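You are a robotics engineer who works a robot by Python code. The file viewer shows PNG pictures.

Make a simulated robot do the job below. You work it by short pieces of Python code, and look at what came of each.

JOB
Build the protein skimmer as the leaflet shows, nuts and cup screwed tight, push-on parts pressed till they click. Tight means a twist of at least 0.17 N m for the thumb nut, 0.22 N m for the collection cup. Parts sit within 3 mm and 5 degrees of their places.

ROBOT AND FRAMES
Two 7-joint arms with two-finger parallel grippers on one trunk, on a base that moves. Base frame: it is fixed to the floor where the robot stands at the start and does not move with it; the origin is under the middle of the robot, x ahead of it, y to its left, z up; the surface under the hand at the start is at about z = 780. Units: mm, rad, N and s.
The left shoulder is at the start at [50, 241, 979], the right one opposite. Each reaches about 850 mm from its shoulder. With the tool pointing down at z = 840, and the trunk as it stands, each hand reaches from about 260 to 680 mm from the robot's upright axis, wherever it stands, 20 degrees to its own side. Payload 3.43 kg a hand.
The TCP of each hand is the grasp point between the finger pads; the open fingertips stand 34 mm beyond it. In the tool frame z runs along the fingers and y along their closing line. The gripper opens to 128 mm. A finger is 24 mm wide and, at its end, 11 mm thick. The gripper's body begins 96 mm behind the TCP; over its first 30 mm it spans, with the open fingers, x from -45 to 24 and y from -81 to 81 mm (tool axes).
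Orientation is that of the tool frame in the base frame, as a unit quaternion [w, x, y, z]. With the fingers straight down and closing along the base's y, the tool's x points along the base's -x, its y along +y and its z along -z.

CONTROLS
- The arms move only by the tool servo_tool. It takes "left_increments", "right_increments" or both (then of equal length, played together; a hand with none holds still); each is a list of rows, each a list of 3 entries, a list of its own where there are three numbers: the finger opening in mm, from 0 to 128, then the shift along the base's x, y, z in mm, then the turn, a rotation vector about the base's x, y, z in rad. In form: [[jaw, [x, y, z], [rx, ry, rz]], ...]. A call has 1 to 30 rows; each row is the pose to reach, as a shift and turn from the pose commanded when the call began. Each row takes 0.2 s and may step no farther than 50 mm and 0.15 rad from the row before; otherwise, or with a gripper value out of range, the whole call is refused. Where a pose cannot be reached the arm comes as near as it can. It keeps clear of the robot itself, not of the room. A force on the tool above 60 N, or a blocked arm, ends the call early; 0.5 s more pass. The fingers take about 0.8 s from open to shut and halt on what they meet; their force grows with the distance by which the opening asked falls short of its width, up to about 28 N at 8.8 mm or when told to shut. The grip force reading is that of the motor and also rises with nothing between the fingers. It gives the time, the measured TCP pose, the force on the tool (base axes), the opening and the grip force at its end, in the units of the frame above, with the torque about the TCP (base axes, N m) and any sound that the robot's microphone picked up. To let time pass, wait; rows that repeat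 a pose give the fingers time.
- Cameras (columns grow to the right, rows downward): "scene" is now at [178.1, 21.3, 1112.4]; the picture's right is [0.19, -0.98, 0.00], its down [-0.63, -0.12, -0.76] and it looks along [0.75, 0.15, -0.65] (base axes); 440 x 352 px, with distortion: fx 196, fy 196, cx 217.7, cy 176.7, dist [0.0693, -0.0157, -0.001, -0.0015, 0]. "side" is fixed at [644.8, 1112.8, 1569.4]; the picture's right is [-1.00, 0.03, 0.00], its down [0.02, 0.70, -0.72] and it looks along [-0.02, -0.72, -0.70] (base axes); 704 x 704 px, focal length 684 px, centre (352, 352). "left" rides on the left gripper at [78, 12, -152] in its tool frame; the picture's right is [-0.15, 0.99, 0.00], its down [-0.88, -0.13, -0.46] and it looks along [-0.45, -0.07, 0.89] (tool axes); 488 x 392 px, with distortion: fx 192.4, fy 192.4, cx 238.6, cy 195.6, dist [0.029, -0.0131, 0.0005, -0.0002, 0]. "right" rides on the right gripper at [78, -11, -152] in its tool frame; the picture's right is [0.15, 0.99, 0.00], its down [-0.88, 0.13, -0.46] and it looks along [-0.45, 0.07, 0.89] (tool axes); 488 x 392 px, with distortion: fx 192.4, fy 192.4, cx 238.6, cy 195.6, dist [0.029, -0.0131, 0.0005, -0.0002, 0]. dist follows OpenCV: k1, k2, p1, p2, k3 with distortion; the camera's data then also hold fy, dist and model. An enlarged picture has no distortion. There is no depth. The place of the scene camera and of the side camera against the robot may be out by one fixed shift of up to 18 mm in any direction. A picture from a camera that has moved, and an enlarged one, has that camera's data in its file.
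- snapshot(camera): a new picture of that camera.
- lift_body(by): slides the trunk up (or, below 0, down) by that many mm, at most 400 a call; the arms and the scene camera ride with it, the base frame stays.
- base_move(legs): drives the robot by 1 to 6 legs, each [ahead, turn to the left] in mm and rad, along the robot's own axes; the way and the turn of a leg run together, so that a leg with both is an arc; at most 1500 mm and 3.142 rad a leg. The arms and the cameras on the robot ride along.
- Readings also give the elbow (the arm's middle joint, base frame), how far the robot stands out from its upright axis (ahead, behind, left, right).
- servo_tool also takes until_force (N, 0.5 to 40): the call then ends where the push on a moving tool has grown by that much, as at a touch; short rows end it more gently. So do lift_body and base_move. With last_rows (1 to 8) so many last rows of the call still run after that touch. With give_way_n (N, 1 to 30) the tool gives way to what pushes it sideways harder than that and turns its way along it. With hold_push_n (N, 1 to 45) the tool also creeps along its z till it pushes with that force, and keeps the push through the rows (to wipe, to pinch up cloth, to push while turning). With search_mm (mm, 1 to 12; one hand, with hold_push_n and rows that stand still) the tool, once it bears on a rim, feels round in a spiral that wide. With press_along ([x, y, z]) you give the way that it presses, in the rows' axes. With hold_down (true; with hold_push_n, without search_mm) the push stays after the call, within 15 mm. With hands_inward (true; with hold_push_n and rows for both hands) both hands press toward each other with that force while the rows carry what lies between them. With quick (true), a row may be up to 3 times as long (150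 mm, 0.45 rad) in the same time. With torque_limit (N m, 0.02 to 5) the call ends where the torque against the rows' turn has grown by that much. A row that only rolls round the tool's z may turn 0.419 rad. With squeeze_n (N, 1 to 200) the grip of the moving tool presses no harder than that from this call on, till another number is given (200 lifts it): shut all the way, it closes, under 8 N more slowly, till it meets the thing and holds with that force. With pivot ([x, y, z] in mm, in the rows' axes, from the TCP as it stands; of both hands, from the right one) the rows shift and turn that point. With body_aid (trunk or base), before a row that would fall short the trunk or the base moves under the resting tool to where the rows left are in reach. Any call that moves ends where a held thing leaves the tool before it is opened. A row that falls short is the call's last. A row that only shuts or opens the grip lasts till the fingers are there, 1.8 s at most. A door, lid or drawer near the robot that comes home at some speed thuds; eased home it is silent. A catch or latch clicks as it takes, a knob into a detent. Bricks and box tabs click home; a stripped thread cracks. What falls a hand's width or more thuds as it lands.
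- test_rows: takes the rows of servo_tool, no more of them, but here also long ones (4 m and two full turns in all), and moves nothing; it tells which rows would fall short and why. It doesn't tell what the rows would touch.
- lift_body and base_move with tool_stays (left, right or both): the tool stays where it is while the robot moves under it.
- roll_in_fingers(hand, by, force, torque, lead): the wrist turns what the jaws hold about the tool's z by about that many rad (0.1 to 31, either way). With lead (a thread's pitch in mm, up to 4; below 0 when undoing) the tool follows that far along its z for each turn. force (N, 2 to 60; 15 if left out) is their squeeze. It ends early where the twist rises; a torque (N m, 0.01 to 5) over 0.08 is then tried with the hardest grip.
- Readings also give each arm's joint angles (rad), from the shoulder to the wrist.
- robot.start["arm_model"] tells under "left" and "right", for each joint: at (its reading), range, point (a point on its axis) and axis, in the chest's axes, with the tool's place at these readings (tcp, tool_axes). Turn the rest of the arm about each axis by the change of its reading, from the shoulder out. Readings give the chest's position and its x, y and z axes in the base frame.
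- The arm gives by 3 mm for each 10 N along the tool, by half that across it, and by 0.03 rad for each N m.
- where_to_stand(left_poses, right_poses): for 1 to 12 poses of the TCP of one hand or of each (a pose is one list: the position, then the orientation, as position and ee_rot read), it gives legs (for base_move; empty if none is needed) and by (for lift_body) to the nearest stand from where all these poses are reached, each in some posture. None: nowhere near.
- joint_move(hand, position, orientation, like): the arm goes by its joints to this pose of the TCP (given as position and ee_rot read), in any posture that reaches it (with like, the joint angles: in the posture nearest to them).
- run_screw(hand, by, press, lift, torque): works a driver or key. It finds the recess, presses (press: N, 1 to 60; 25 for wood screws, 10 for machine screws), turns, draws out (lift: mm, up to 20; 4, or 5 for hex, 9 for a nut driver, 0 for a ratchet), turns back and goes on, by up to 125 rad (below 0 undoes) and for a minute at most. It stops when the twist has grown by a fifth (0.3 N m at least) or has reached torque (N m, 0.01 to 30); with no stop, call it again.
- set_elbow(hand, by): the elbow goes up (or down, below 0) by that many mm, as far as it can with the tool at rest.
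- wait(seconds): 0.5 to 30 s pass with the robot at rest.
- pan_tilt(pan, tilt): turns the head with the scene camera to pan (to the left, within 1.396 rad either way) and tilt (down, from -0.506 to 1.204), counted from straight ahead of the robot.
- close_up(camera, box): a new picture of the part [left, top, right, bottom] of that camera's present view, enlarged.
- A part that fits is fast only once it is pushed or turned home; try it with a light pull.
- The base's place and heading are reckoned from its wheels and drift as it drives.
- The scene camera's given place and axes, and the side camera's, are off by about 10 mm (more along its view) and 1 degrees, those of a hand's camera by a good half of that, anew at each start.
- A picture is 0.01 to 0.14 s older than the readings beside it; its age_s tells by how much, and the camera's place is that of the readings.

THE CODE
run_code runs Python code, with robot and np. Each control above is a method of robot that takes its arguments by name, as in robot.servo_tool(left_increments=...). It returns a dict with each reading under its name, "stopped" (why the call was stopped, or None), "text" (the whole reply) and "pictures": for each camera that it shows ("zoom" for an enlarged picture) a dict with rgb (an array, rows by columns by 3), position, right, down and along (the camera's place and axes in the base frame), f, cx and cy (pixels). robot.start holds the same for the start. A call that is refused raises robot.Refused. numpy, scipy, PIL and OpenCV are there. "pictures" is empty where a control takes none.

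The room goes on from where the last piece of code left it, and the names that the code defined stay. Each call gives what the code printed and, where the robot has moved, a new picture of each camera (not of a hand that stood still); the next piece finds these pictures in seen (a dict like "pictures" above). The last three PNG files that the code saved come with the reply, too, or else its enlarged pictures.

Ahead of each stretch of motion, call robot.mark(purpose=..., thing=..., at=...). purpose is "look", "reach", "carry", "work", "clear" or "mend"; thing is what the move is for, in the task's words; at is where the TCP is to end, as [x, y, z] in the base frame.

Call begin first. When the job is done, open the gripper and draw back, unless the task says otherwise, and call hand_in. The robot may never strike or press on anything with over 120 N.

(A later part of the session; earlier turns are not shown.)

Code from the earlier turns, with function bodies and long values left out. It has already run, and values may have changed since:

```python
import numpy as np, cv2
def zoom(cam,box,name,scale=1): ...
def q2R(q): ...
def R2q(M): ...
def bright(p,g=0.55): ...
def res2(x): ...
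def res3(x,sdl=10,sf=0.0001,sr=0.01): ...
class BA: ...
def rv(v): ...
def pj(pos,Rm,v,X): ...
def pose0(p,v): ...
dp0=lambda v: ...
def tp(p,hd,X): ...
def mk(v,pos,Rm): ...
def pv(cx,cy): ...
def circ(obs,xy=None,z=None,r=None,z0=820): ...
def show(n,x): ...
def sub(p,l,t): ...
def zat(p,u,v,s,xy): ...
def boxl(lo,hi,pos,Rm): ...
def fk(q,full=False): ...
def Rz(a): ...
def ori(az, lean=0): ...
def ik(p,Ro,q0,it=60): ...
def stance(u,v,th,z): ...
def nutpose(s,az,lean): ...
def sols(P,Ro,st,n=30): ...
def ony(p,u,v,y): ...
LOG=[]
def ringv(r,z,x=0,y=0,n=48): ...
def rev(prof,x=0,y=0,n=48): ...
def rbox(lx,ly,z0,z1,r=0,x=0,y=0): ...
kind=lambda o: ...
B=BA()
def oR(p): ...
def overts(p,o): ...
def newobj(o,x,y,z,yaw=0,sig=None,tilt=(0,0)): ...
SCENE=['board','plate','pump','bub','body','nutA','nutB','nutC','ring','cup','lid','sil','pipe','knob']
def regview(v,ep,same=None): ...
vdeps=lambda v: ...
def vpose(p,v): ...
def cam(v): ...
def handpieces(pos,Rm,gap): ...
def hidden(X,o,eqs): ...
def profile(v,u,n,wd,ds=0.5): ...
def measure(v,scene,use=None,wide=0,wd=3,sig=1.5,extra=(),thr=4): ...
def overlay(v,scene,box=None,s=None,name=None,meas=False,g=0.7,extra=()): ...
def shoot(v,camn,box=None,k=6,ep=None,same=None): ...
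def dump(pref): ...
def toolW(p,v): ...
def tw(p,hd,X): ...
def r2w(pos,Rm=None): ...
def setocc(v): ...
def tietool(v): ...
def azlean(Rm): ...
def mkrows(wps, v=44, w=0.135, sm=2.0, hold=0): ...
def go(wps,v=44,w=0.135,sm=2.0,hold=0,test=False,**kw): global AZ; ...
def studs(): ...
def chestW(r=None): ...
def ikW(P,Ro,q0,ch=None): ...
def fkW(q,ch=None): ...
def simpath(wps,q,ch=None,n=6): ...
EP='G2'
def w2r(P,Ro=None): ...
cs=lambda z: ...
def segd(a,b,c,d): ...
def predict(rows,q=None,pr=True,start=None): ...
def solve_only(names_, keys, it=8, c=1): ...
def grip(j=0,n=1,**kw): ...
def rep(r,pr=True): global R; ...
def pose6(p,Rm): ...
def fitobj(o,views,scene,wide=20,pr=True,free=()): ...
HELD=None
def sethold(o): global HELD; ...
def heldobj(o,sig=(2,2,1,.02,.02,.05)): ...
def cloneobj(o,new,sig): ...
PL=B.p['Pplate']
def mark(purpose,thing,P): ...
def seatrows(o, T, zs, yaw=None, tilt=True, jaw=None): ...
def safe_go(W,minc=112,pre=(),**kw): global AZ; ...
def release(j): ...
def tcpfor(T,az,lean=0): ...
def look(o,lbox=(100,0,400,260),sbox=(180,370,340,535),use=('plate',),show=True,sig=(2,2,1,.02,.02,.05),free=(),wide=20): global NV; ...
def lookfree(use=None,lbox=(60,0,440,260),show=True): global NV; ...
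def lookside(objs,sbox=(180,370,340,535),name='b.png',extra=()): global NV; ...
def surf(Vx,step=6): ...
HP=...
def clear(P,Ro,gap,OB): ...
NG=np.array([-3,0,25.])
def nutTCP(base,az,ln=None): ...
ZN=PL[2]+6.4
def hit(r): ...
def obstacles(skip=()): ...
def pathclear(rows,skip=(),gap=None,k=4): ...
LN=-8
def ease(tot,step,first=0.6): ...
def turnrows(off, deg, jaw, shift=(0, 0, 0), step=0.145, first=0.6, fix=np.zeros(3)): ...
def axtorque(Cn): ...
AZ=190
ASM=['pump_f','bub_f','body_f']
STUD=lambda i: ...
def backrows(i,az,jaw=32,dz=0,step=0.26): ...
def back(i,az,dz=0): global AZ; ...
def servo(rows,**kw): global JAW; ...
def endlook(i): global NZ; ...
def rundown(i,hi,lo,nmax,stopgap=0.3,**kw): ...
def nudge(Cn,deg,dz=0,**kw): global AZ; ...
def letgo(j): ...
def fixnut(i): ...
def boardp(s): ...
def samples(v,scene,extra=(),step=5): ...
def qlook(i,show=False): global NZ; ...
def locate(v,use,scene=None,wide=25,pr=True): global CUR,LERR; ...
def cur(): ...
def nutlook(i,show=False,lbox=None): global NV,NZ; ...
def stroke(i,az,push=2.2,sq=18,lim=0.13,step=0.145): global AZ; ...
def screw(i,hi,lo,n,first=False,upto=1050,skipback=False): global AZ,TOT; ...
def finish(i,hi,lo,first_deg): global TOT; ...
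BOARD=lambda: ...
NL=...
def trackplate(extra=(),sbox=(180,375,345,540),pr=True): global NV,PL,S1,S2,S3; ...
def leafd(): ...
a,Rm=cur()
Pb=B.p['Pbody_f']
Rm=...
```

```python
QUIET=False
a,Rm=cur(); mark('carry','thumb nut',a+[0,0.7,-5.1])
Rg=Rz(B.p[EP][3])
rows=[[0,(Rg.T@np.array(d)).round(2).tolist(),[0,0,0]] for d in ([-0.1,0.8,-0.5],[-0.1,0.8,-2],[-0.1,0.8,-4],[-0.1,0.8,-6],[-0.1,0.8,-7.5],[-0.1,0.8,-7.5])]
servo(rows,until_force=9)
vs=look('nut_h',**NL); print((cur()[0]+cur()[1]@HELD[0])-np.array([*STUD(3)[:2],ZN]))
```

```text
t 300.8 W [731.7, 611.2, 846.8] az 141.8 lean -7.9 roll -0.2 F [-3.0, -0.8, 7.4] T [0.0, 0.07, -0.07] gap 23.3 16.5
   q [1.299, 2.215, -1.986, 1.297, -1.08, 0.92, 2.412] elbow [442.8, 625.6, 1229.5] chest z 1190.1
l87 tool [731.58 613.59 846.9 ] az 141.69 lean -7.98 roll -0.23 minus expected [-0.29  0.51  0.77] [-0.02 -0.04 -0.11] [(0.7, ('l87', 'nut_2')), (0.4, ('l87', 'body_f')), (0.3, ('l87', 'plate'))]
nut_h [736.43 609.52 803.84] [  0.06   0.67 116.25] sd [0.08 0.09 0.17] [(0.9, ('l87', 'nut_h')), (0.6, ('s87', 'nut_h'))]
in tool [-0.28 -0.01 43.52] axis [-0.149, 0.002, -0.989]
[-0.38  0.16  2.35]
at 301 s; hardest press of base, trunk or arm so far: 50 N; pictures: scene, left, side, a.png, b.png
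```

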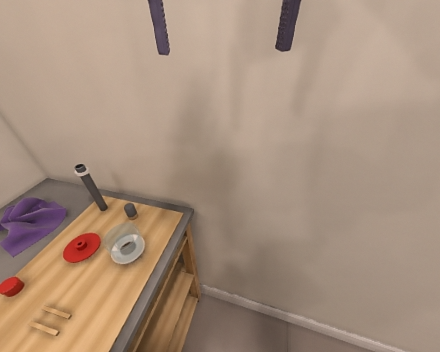

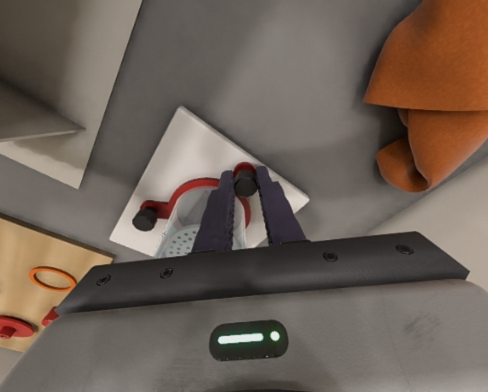

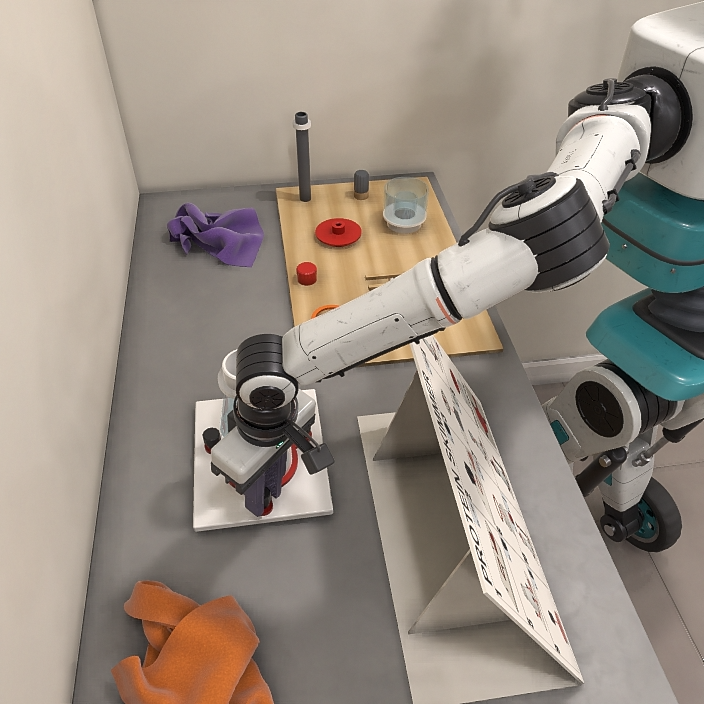

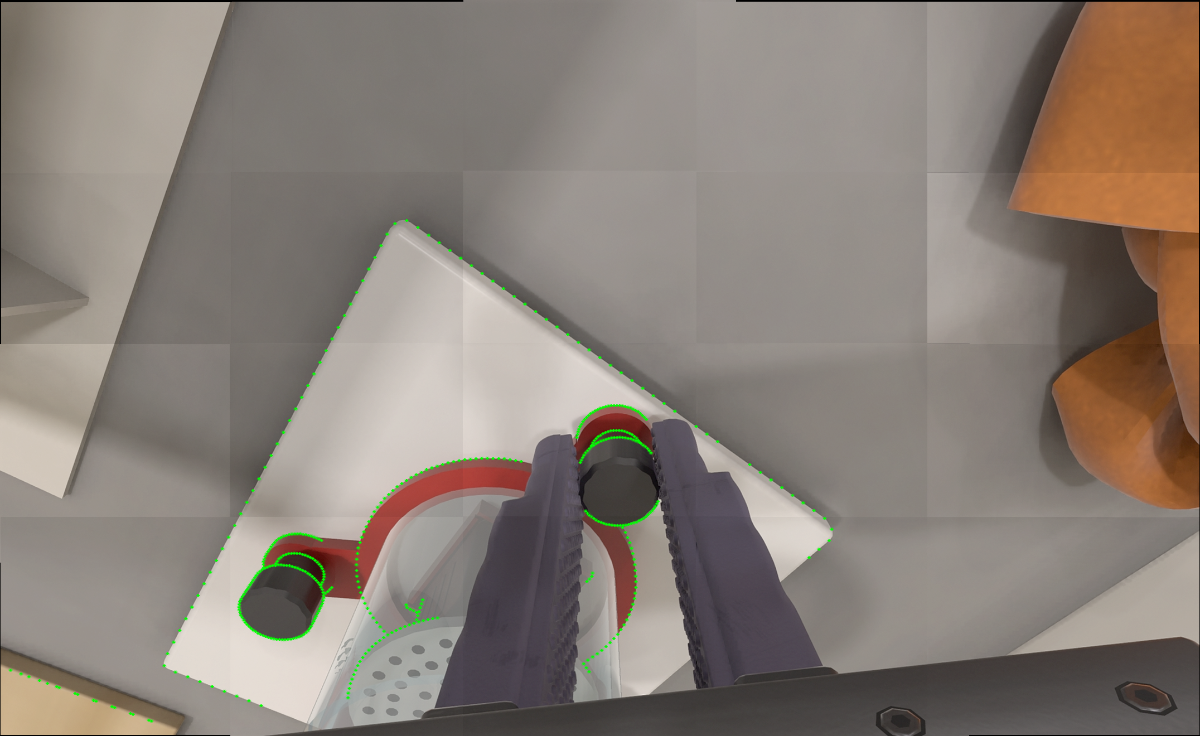

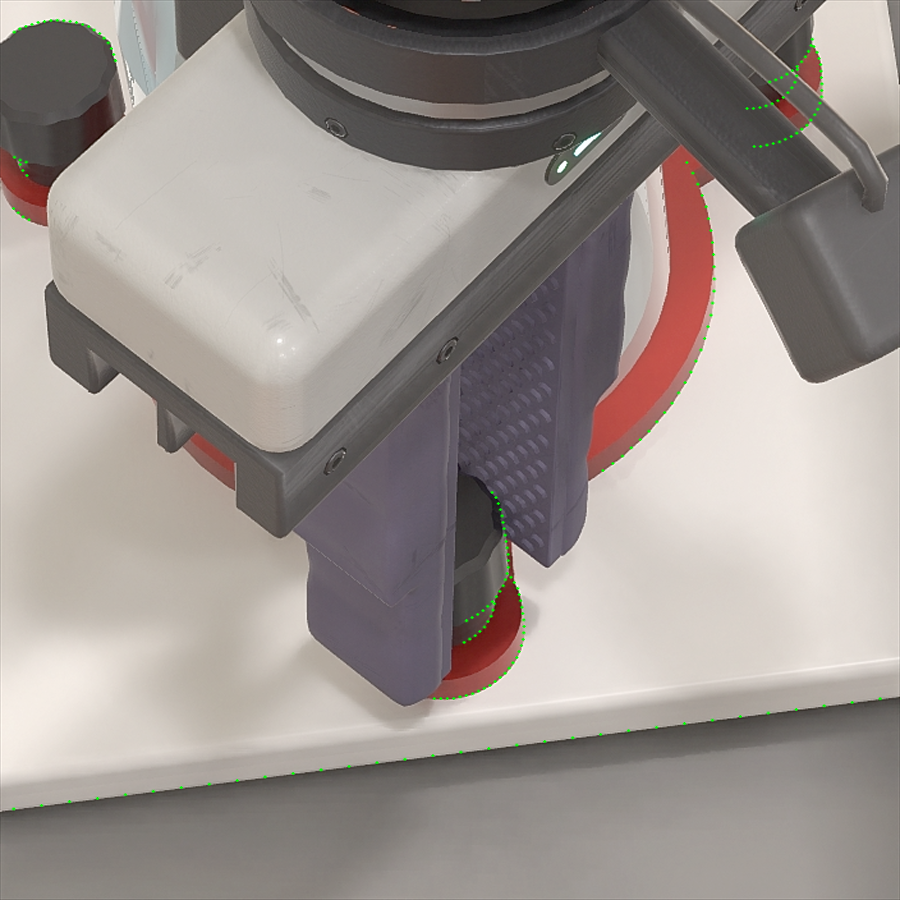

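```python
NZ=ZN+2.2; TOT=0
mark('work','thumb nut',cur()[0])
a0=AZ; rows=turnrows((cur()[0]-STUD(3))*[1,1,0],410.3-AZ,0,[-0.5,0,0.3])
predict(rows,pr=False)
r=servo(rows,torque_limit=0.16); AZ=410.3; TOT+=a0-AZ
print(qlook(3,True),'twist',axtorque(STUD(3)),'leaf',leafd(),PL[:2],np.degrees(PL[5]))
```

```text
predicted q [ 1.54  2.06 -2.02  0.97 -1.17  1.3   0.76] elbow(robot frame) [ 482.  602. 1186.] nearest to leaflet (110, 7, array([ 469.,  604., 1193.]))
t 303.6 W [741.2, 612.5, 847.0] az 50.7 lean -8.2 roll 0.1 F [0.0, -0.5, 7.8] T [0.03, 0.07, 0.01] gap 23.3 16.1
   q [1.518, 2.058, -2.019, 0.969, -1.145, 1.286, 0.752] elbow [483.5, 603.4, 1188.1] chest z 1188.6
(np.float64(1.4113543971523086), array([-3.01,  0.01, 26.03])) twist 0.007900333473853948 leaf 112 [745.51 535.84] 96.80343508458499
at 304 s; hardest press of base, trunk or arm so far: 50 N; pictures: scene, left, side, a.png, b.png
```

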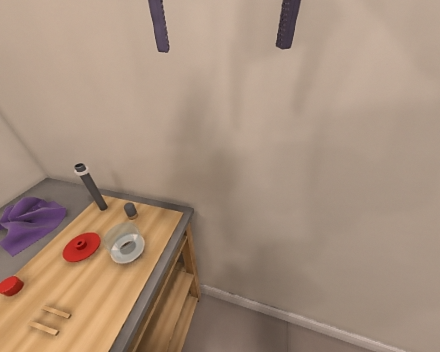

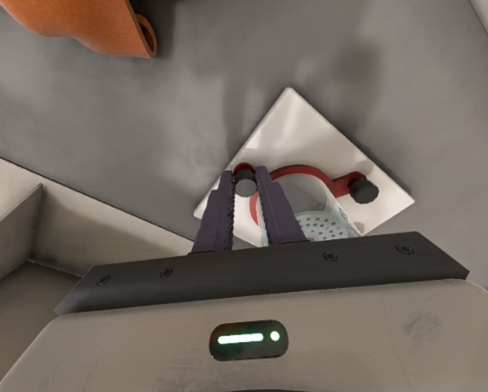

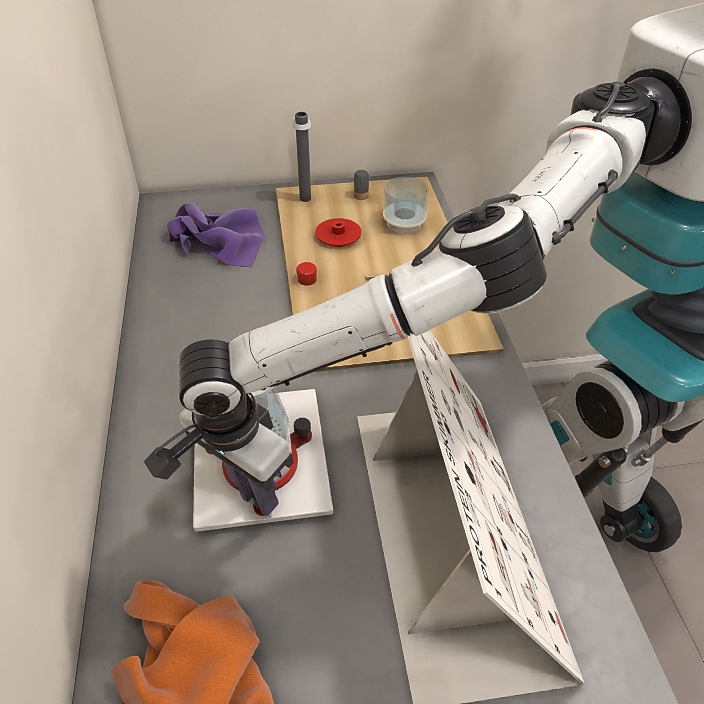

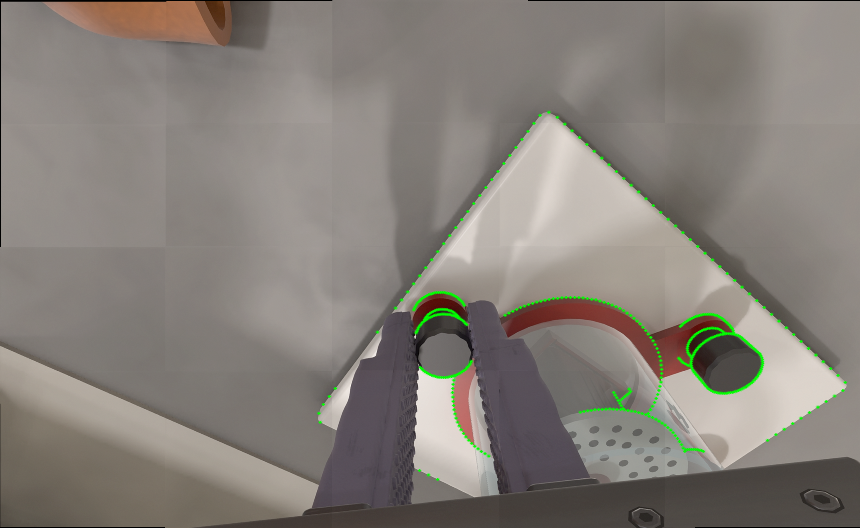

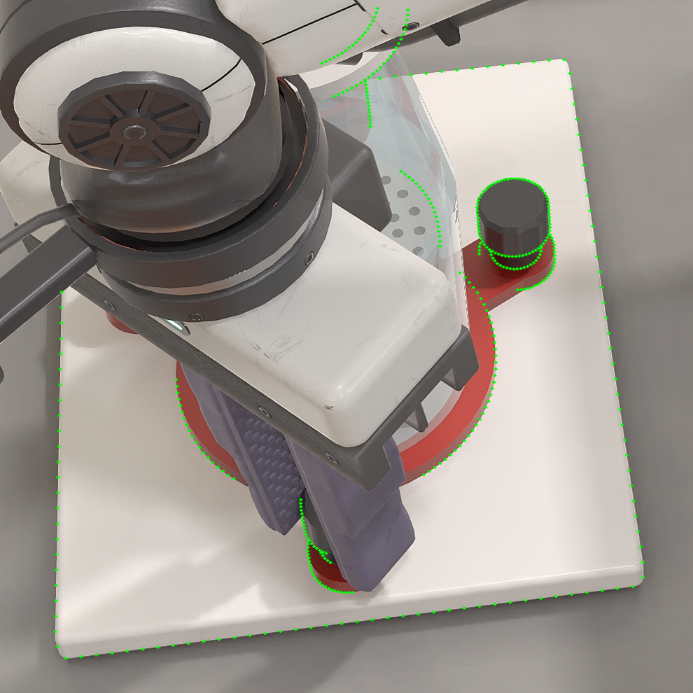

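```python
QUIET=True
screw(3,503.3,410.3,3); print('leaf',leafd())
```

```text
total 184 gap 1.78/1.10 head [-3.4  0.2 25.7] twist 0.019 F [-1.4, -2.0, 5.4] elbow z 1230.4 1186.2 j1 1.524 plate [745.5 535.8] 96.82 fit [ 0.1 -0.5  0.5]
total 278 gap 1.53/1.09 head [-2.3  0.3 25.6] twist 0.015 F [2.3, 1.4, 4.7] elbow z 1232.0 1184.1 j1 1.55 plate [745.5 535.8] 96.83 fit [0.  0.2 0.2]
total 371 gap 1.28/0.71 head [-3.1 -0.7 26.1] twist 0.055 F [2.0, 1.2, 5.5] elbow z 1231.6 1183.6 j1 1.55 plate [745.4 535.8] 96.83 fit [ 0.  -0.4 -0.3]
leaf 111
at 324 s; hardest press of base, trunk or arm so far: 50 N; pictures: scene, side, a.png, b.png
```

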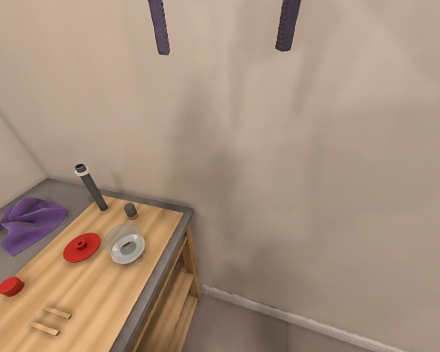

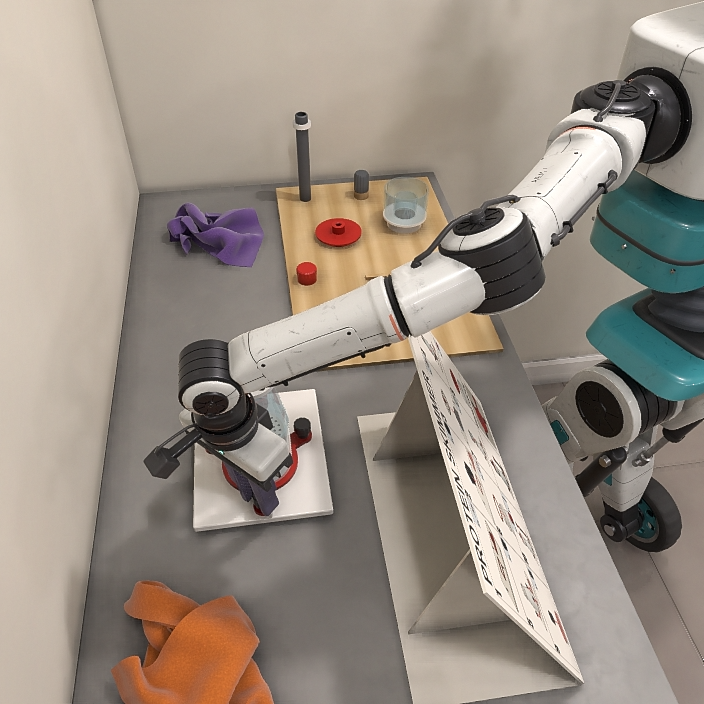

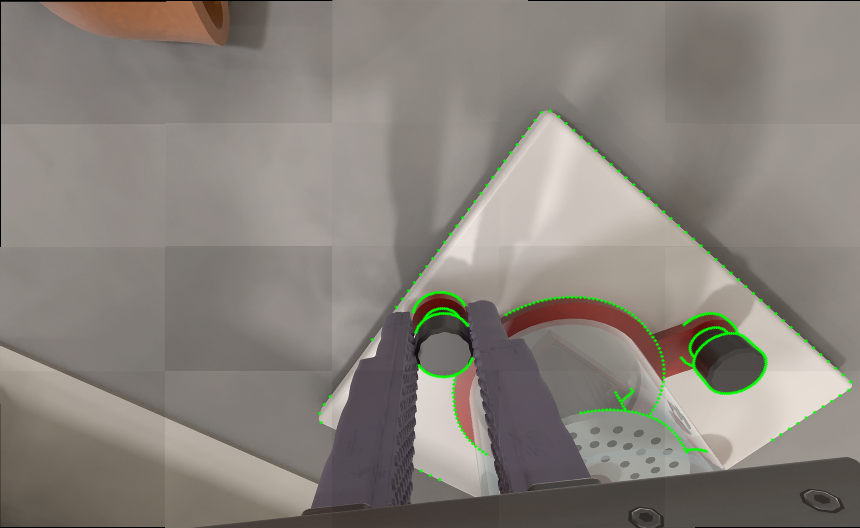

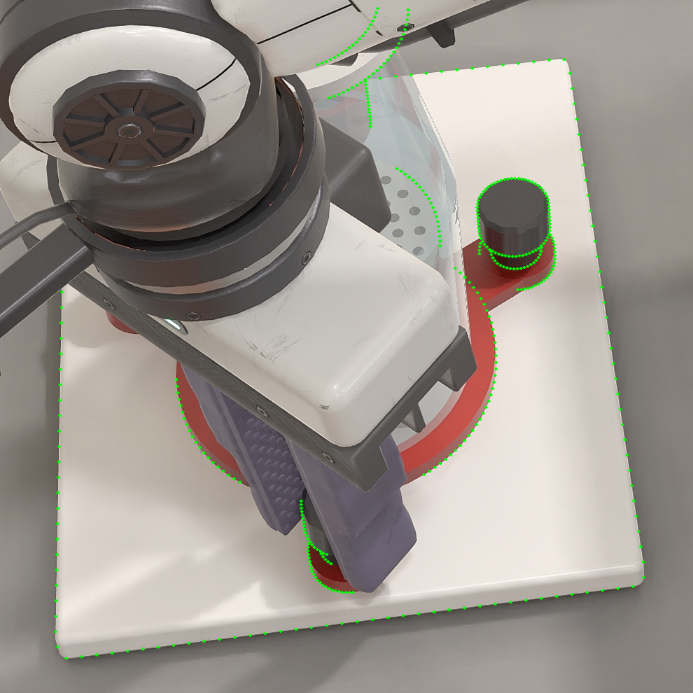

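```python
screw(3,503.3,410.3,4); print('leaf',leafd())
```

```text
total 463 gap 1.02/0.49 head [-2.3 -0.8 25.9] twist 0.011 F [3.6, -0.1, 3.9] elbow z 1228.9 1182.7 j1 1.567 plate [745.5 535.9] 96.81 fit [-0.3 -0.3  0.1]
total 556 gap 0.78/0.33 head [-2.   0.9 25.4] twist -0.000 F [2.7, 0.5, 4.1] elbow z 1228.2 1185.1 j1 1.552 plate [745.5 535.9] 96.81 fit [-0.2  0.4  0.2]
total 650 gap 0.56/0.04 head [-2.6  0.1 24.6] twist -0.014 F [3.1, 0.1, 2.4] elbow z 1226.4 1184.2 j1 1.564 plate [745.5 535.9] 96.81 fit [-0.4  0.1  0.4]
total 743 gap 0.30/-0.35 head [-3.3 -0.6 25. ] twist 0.025 F [2.0, 3.5, 5.8] elbow z 1225.6 1183.8 j1 1.566 plate [745.5 535.9] 96.80 fit [-0.3 -0.4  0.6]
leaf 108
at 350 s; hardest press of base, trunk or arm so far: 50 N; pictures: scene, side, a.png, b.png
```

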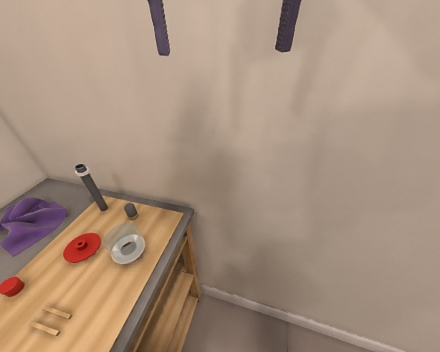

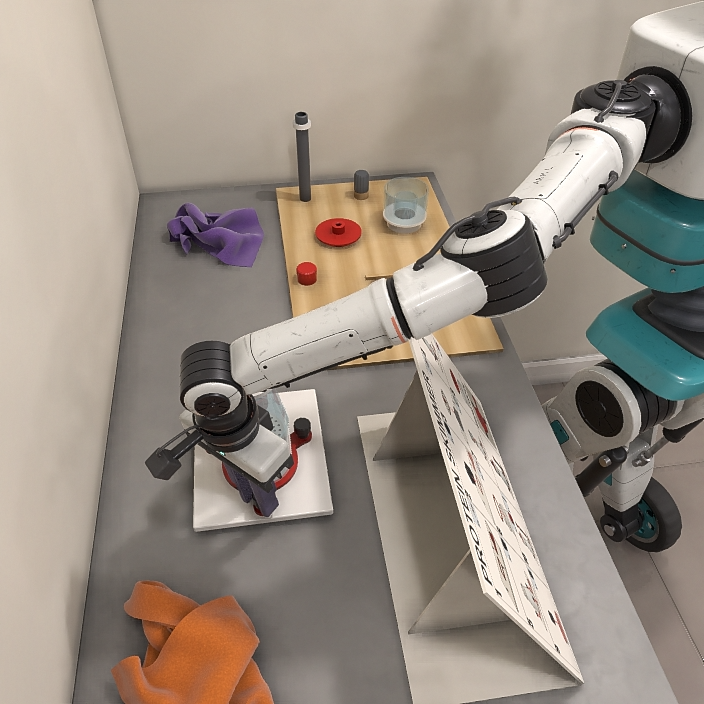

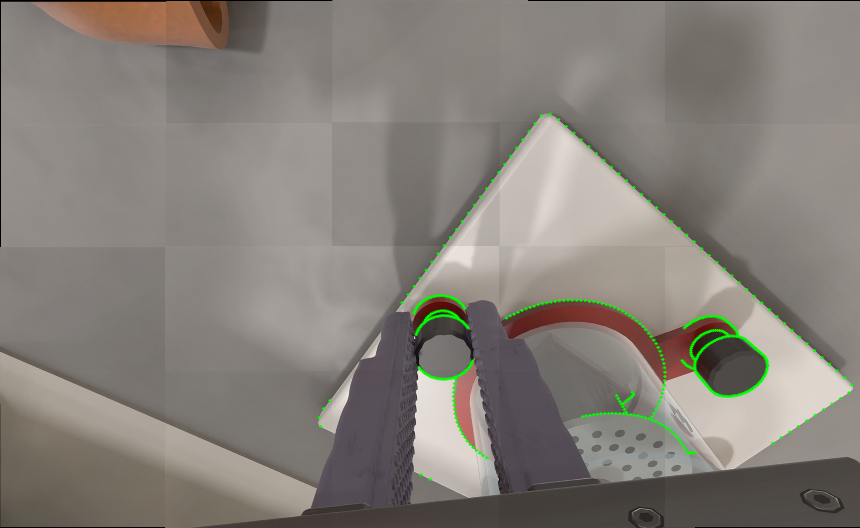

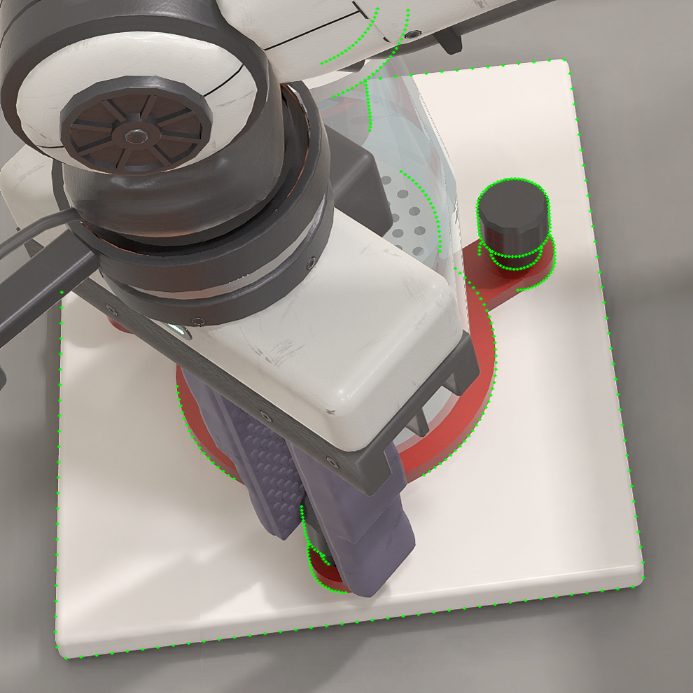

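```python
screw(3,503.3,410.3,3); print('leaf',leafd())
```

```text
total 836 gap 0.05/-0.40 head [-3.  -0.4 26.2] twist 0.029 F [1.8, 1.8, 7.8] elbow z 1226.4 1182.9 j1 1.553 plate [745.5 535.9] 96.80 fit [-0.3  0.1  0.7]
total 929 gap -0.21/-0.46 head [-2.  -1.8 24.9] twist 0.009 F [3.9, 1.7, 2.6] elbow z 1222.8 1181.2 j1 1.567 plate [745.4 535.9] 96.82 fit [-0.7 -0.4 -0.1]
total 1022 gap -0.49/-1.04 head [-3.1 -0.2 25. ] twist -0.032 F [0.3, 2.2, 2.8] elbow z 1221.8 1181.6 j1 1.574 plate [745.4 535.9] 96.80 fit [-0.  -0.2  0.2]
leaf 108
at 369 s; hardest press of base, trunk or arm so far: 50 N; pictures: scene, side, a.png, b.png
```

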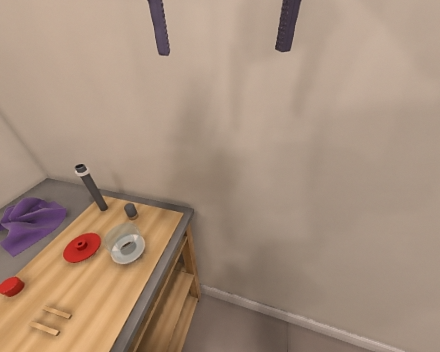

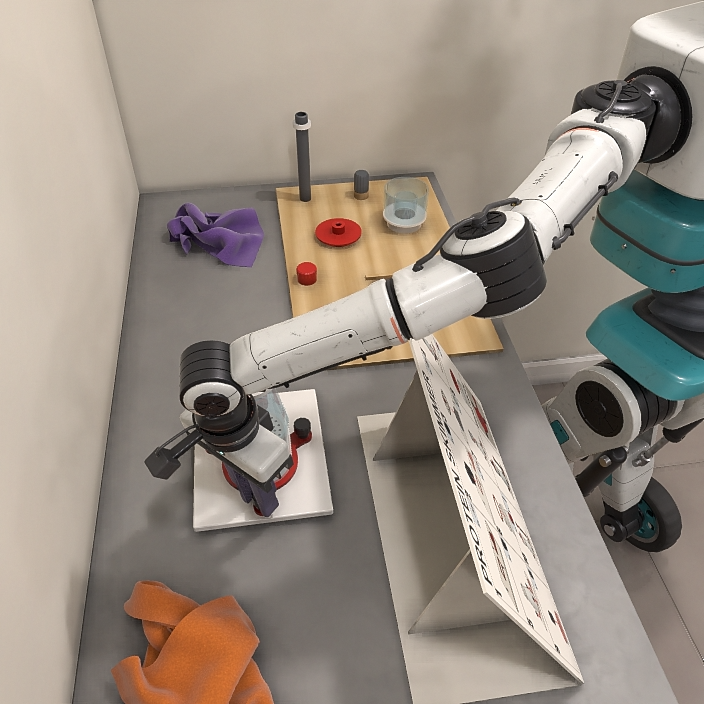

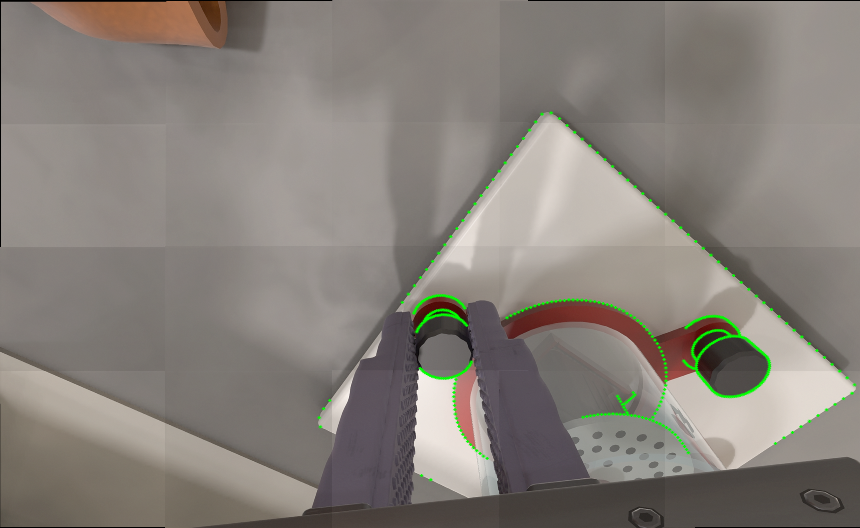

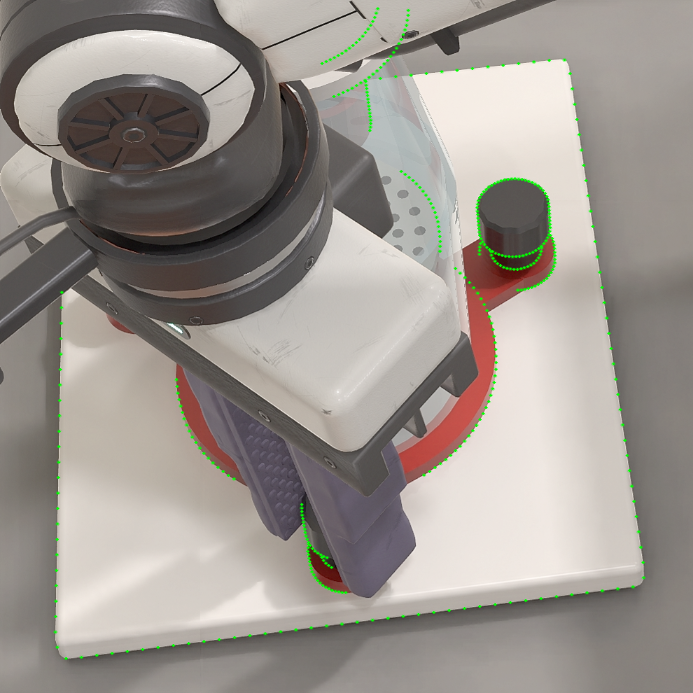

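```python
finish(3,503.3,410.3,60)
```

```text
head [-2.67 -0.46 25.06] [-0.04  0.83 -0.36]
TWIST 0.100
  az 66.1 twist 0.176 F [-2.3, -1.9, 6.6] T [-0.01, 0.19, 0.17] grip 21.5
  az 51.3 twist 0.287 F [-3.6, 0.1, 6.5] T [-0.05, 0.08, 0.27] grip 21.8
total 1114.2743737662604 (np.float64(-1.149150612725748), array([-2.8 , -0.05, 24.75])) [745.49 535.98] 96.77184144735618
at 380 s; hardest press of base, trunk or arm so far: 50 N; pictures: scene, side, a.png, b.png
```

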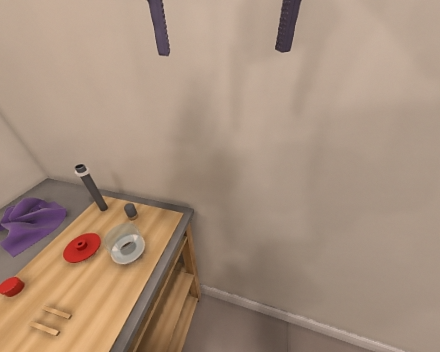

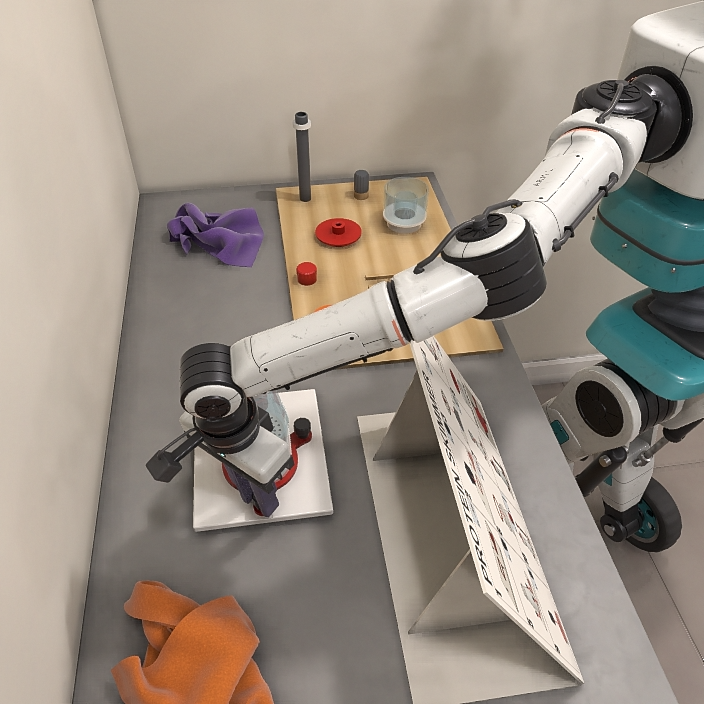

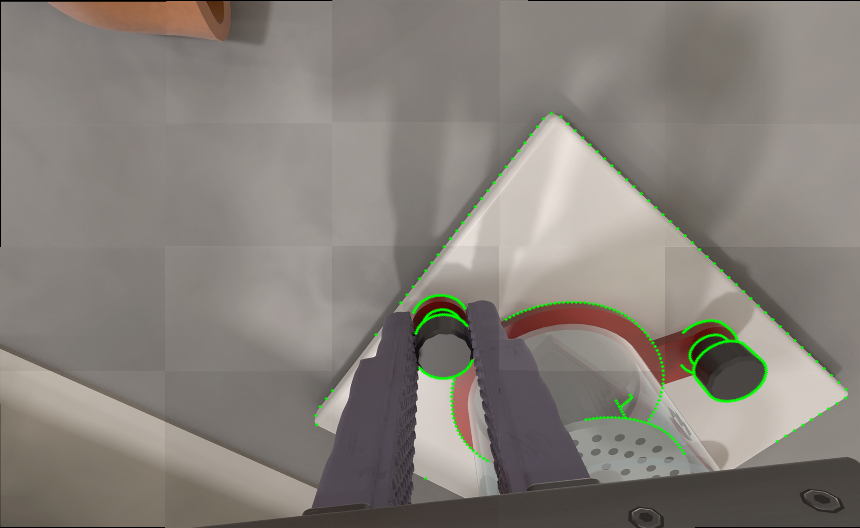

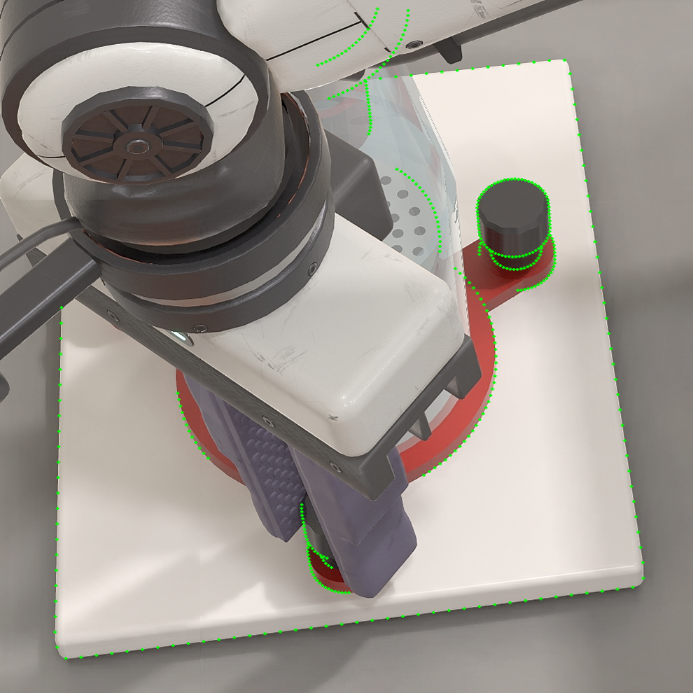

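```python
QUIET=False
a,Rm=cur(); mark('clear','thumb nut',[745,655,1035]); letgo(33); fixnut(3)
print(B.p['Pring'],B.p['Sring'],AZ)
a,Rm=cur(); Pr=B.p['Pring']
W=[(a+[2,8,25],None,None,None,0.5),(a+[3,30,120],None,None,None),([735,630,1040],405,-4,45),([700,540,1066],395,0,70),([665,380,1040],380,0,88),([Pr[0],Pr[1]+10,920],370,0,88),([Pr[0],Pr[1],850],370,0,88,0.7)]
rows=mkrows(W,hold=1)[0]; print(len(rows)); predict(rows); pathclear(rows,k=8); print(robot.test_rows(left_increments=rows)['text'])
```

```text
t 380.9 W [742.7, 612.4, 843.1] az 50.6 lean -8.1 roll 0.2 F [0.0, -0.1, 1.1] T [0.0, 0.02, 0.01] gap 33.4 0.0
   q [1.588, 2.07, -2.037, 0.972, -1.206, 1.295, 0.766] elbow [481.8, 603.6, 1183.2] chest z 1191.6
[642.29 230.38 788.72   0.     0.    -0.  ] [35.38  4.91 28.35] 411.17694889026313
21
2 [743. 627. 901.] [ 1.46  2.1  -1.82  0.96 -1.23  1.43  0.75] 0.1 [ 475.  600. 1203.] 139
5 [ 734.  625. 1023.] [ 1.22  2.23 -1.4   1.11 -1.28  1.63  0.76] 0.0 [ 448.  609. 1255.] 213
8 [ 696.  520. 1062.] [ 1.17  2.36 -1.22  1.64 -1.28  1.61  0.98] 0.0 [ 412.  619. 1280.] 244
11 [ 668.  395. 1041.] [ 1.13  2.23 -1.12  1.93 -1.29  1.56  1.2 ] 0.0 [ 450.  602. 1275.] 231
14 [650. 293. 967.] [ 1.05  1.96 -1.17  2.05 -1.44  1.41  1.42] 0.0 [ 517.  558. 1249.] 182
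17 [641. 232. 880.] [ 0.95  1.71 -1.27  1.99 -1.63  1.25  1.54] 0.2 [ 564.  507. 1211.] 138
20 [641. 228. 850.] [ 0.91  1.66 -1.31  1.96 -1.68  1.18  1.56] 0.0 [ 571.  497. 1202.] 125
predicted q [ 0.91  1.66 -1.31  1.96 -1.68  1.18  1.56] elbow(robot frame) [ 570.  508. 1201.] nearest to leaflet (109, 0, array([ 482.,  595., 1183.]))
gaps [(('f', 'nut_3'), (4.1, 0)), (('f', 'body_f'), (4.5, 0)), (('box', 'body_f'), (10.3, 0)), (('f', 'pump_f'), (11.8, 0)), (('f', 'bub_f'), (12.6, 0)), (('f', 'plate'), (13.0, 0)), (('palm', 'body_f'), (13.4, 0)), (('wrist', 'body_f'), (20.7, 0))]
every row is in reach
at 381 s; hardest press of base, trunk or arm so far: 50 N; pictures: scene, left, side
```

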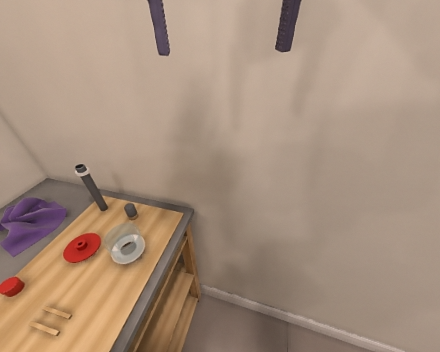

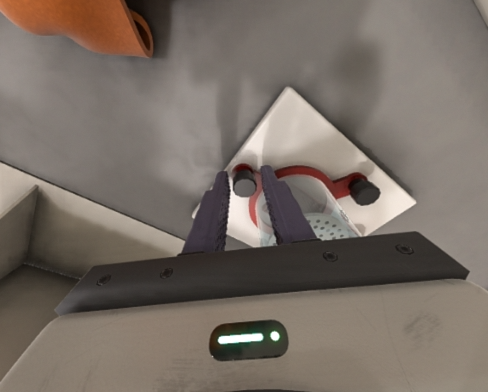

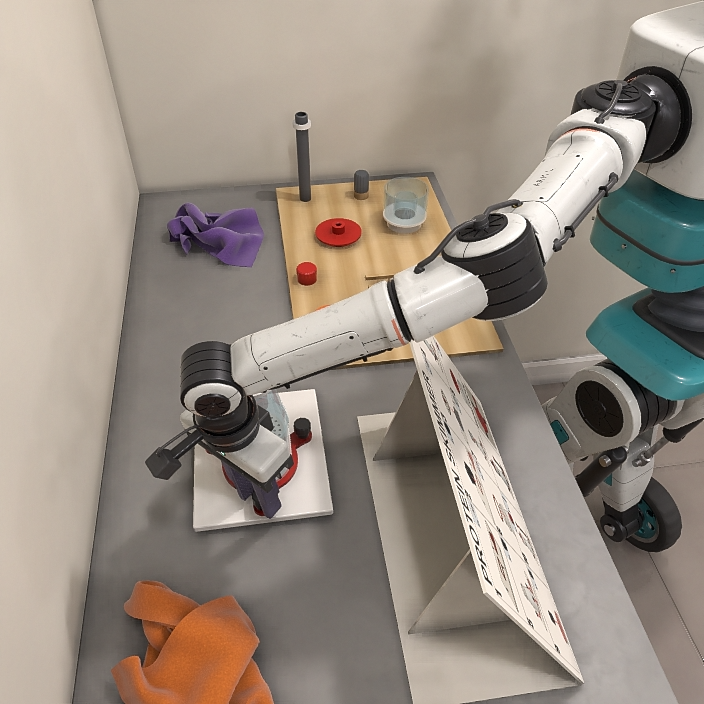

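```python
assert pathclear(rows[3:12],k=4)>15
mark('reach','O-ring',[Pr[0],Pr[1],823.6])
safe_go(W,minc=105,hold=1)
l=lookfree(use=BOARD()+['plate']); print('leaf',leafd())
```

```text
gaps [(('f', 'body_f'), (17.9, 3))]
21 rows; leaflet distance 113 ik 0.2 pred q [ 0.91  1.66 -1.31  1.96 -1.68  1.18  1.56] every row is in reach
t 385.3 W [641.6, 230.7, 852.1] az 10.3 lean -0.1 roll -0.0 F [0.5, -0.8, -0.5] T [-0.01, -0.01, 0.03] gap 88.8 0.1
   q [0.885, 1.665, -1.283, 1.958, -1.665, 1.183, 1.562] elbow [570.6, 510.3, 1201.7] chest z 1191.1
l111 tool [640.86 230.6  850.79] az 10.33 lean -0.05 roll -0.04 minus expected [-0.28 -1.02 -0.17] [ 0.04 -0.06 -0.01] [(1.1, ('l111', 'knob')), (1.0, ('l111', 'board')), (0.6, ('l111', 'lid')), (0.6, ('l111', 'ring'))]
leaf 126
at 385 s; hardest press of base, trunk or arm so far: 50 N; pictures: scene, left, side, a.png
```

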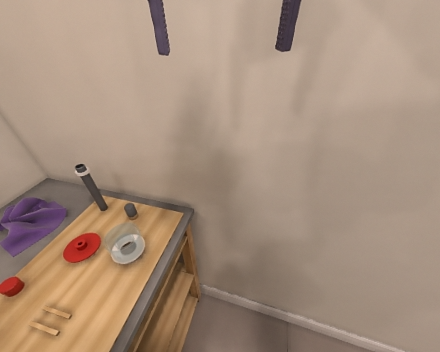

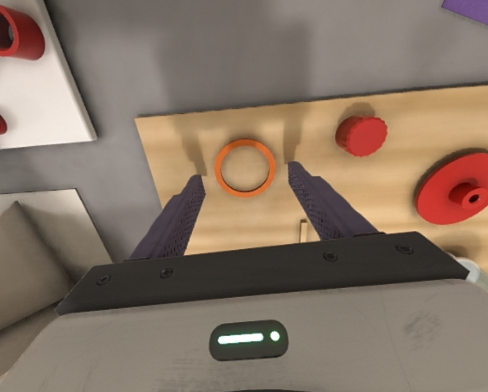

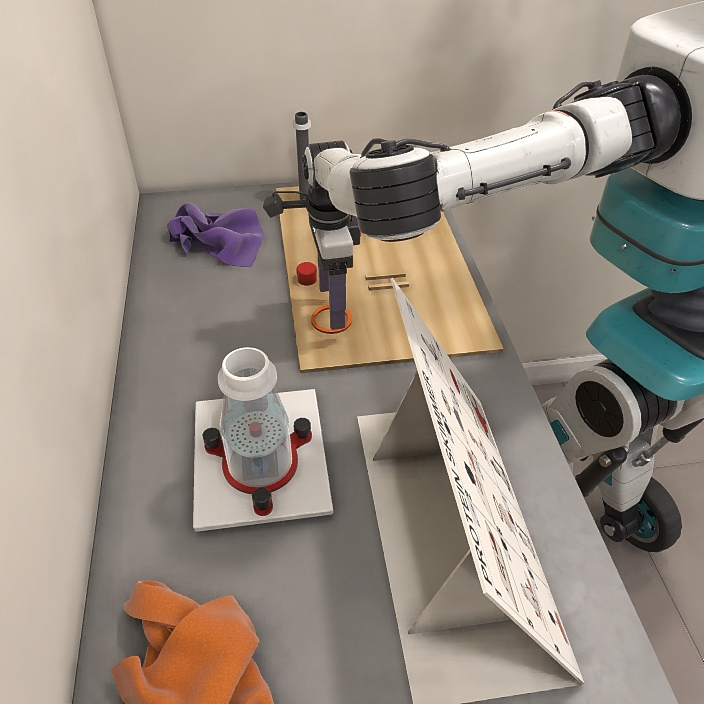

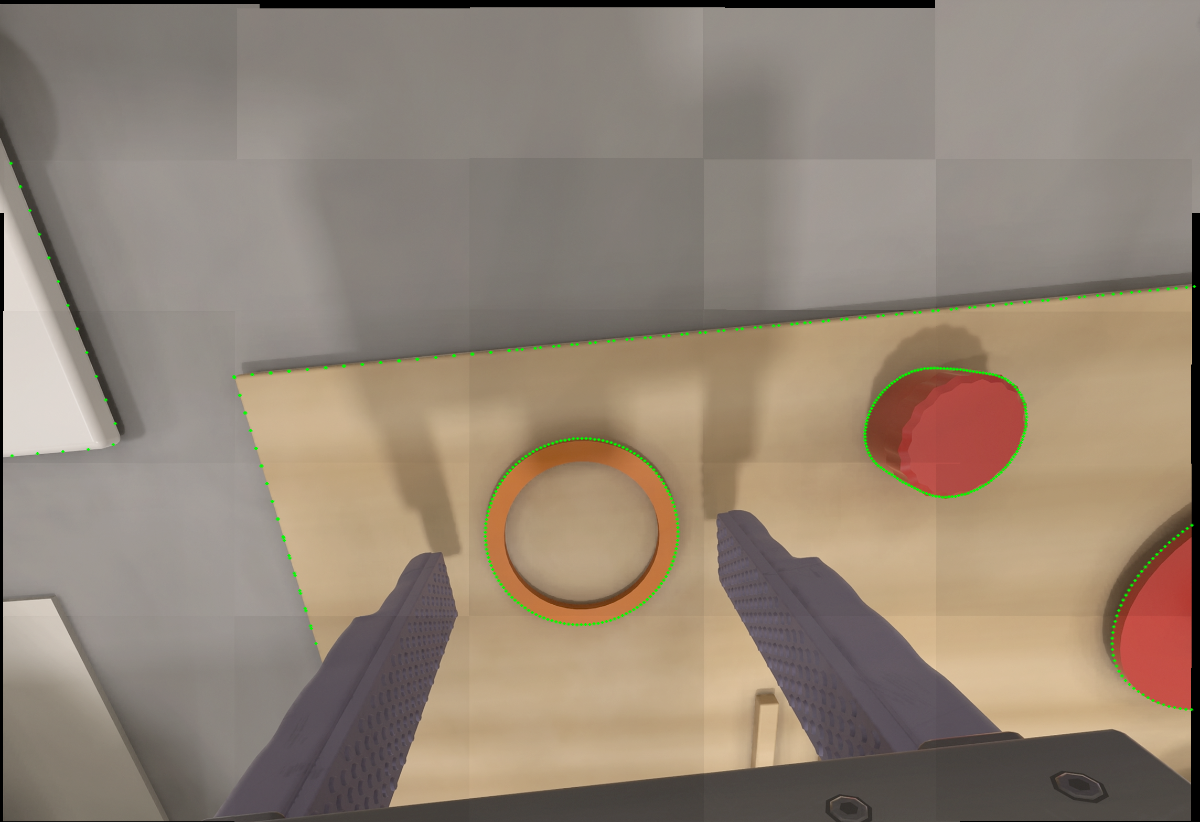

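```python
s=trackplate(sbox=(180,335,345,540)); overlay(s,SCENE,name='b.png')
go([([Pr[0],Pr[1],823.4],370,0,82)],v=12,hold=1,until_force=6)
l=lookfree(use=BOARD()+['plate']); a,Rm=cur(); print('ring in tool',Rm.T@(Pr[:3]-a),'leaf',leafd())
```

```text
plate [745.51 535.99] 96.78 moved [0.03 0.01] 0.01
t 387.0 W [643.0, 228.7, 824.2] az 9.8 lean -0.4 roll 0.1 F [0.6, 0.7, 0.8] T [-0.04, -0.01, 0.01] gap 82.9 0.0
   q [0.843, 1.625, -1.316, 1.918, -1.7, 1.115, 1.56] elbow [573.8, 500.6, 1194.8] chest z 1191.1
l113 tool [641.58 230.5  823.22] az 9.79 lean -0.07 roll -0.03 minus expected [-0.54  0.19 -0.01] [ 0.16 -0.26  0.03] [(1.1, ('l113', 'knob')), (0.7, ('l113', 'ring')), (0.7, ('l113', 'lid')), (0.5, ('l113', 'board'))]
ring in tool [ 0.72  0.25 34.5 ] leaf 115
at 387 s; hardest press of base, trunk or arm so far: 50 N; pictures: scene, left, side, b.png, a.png
```

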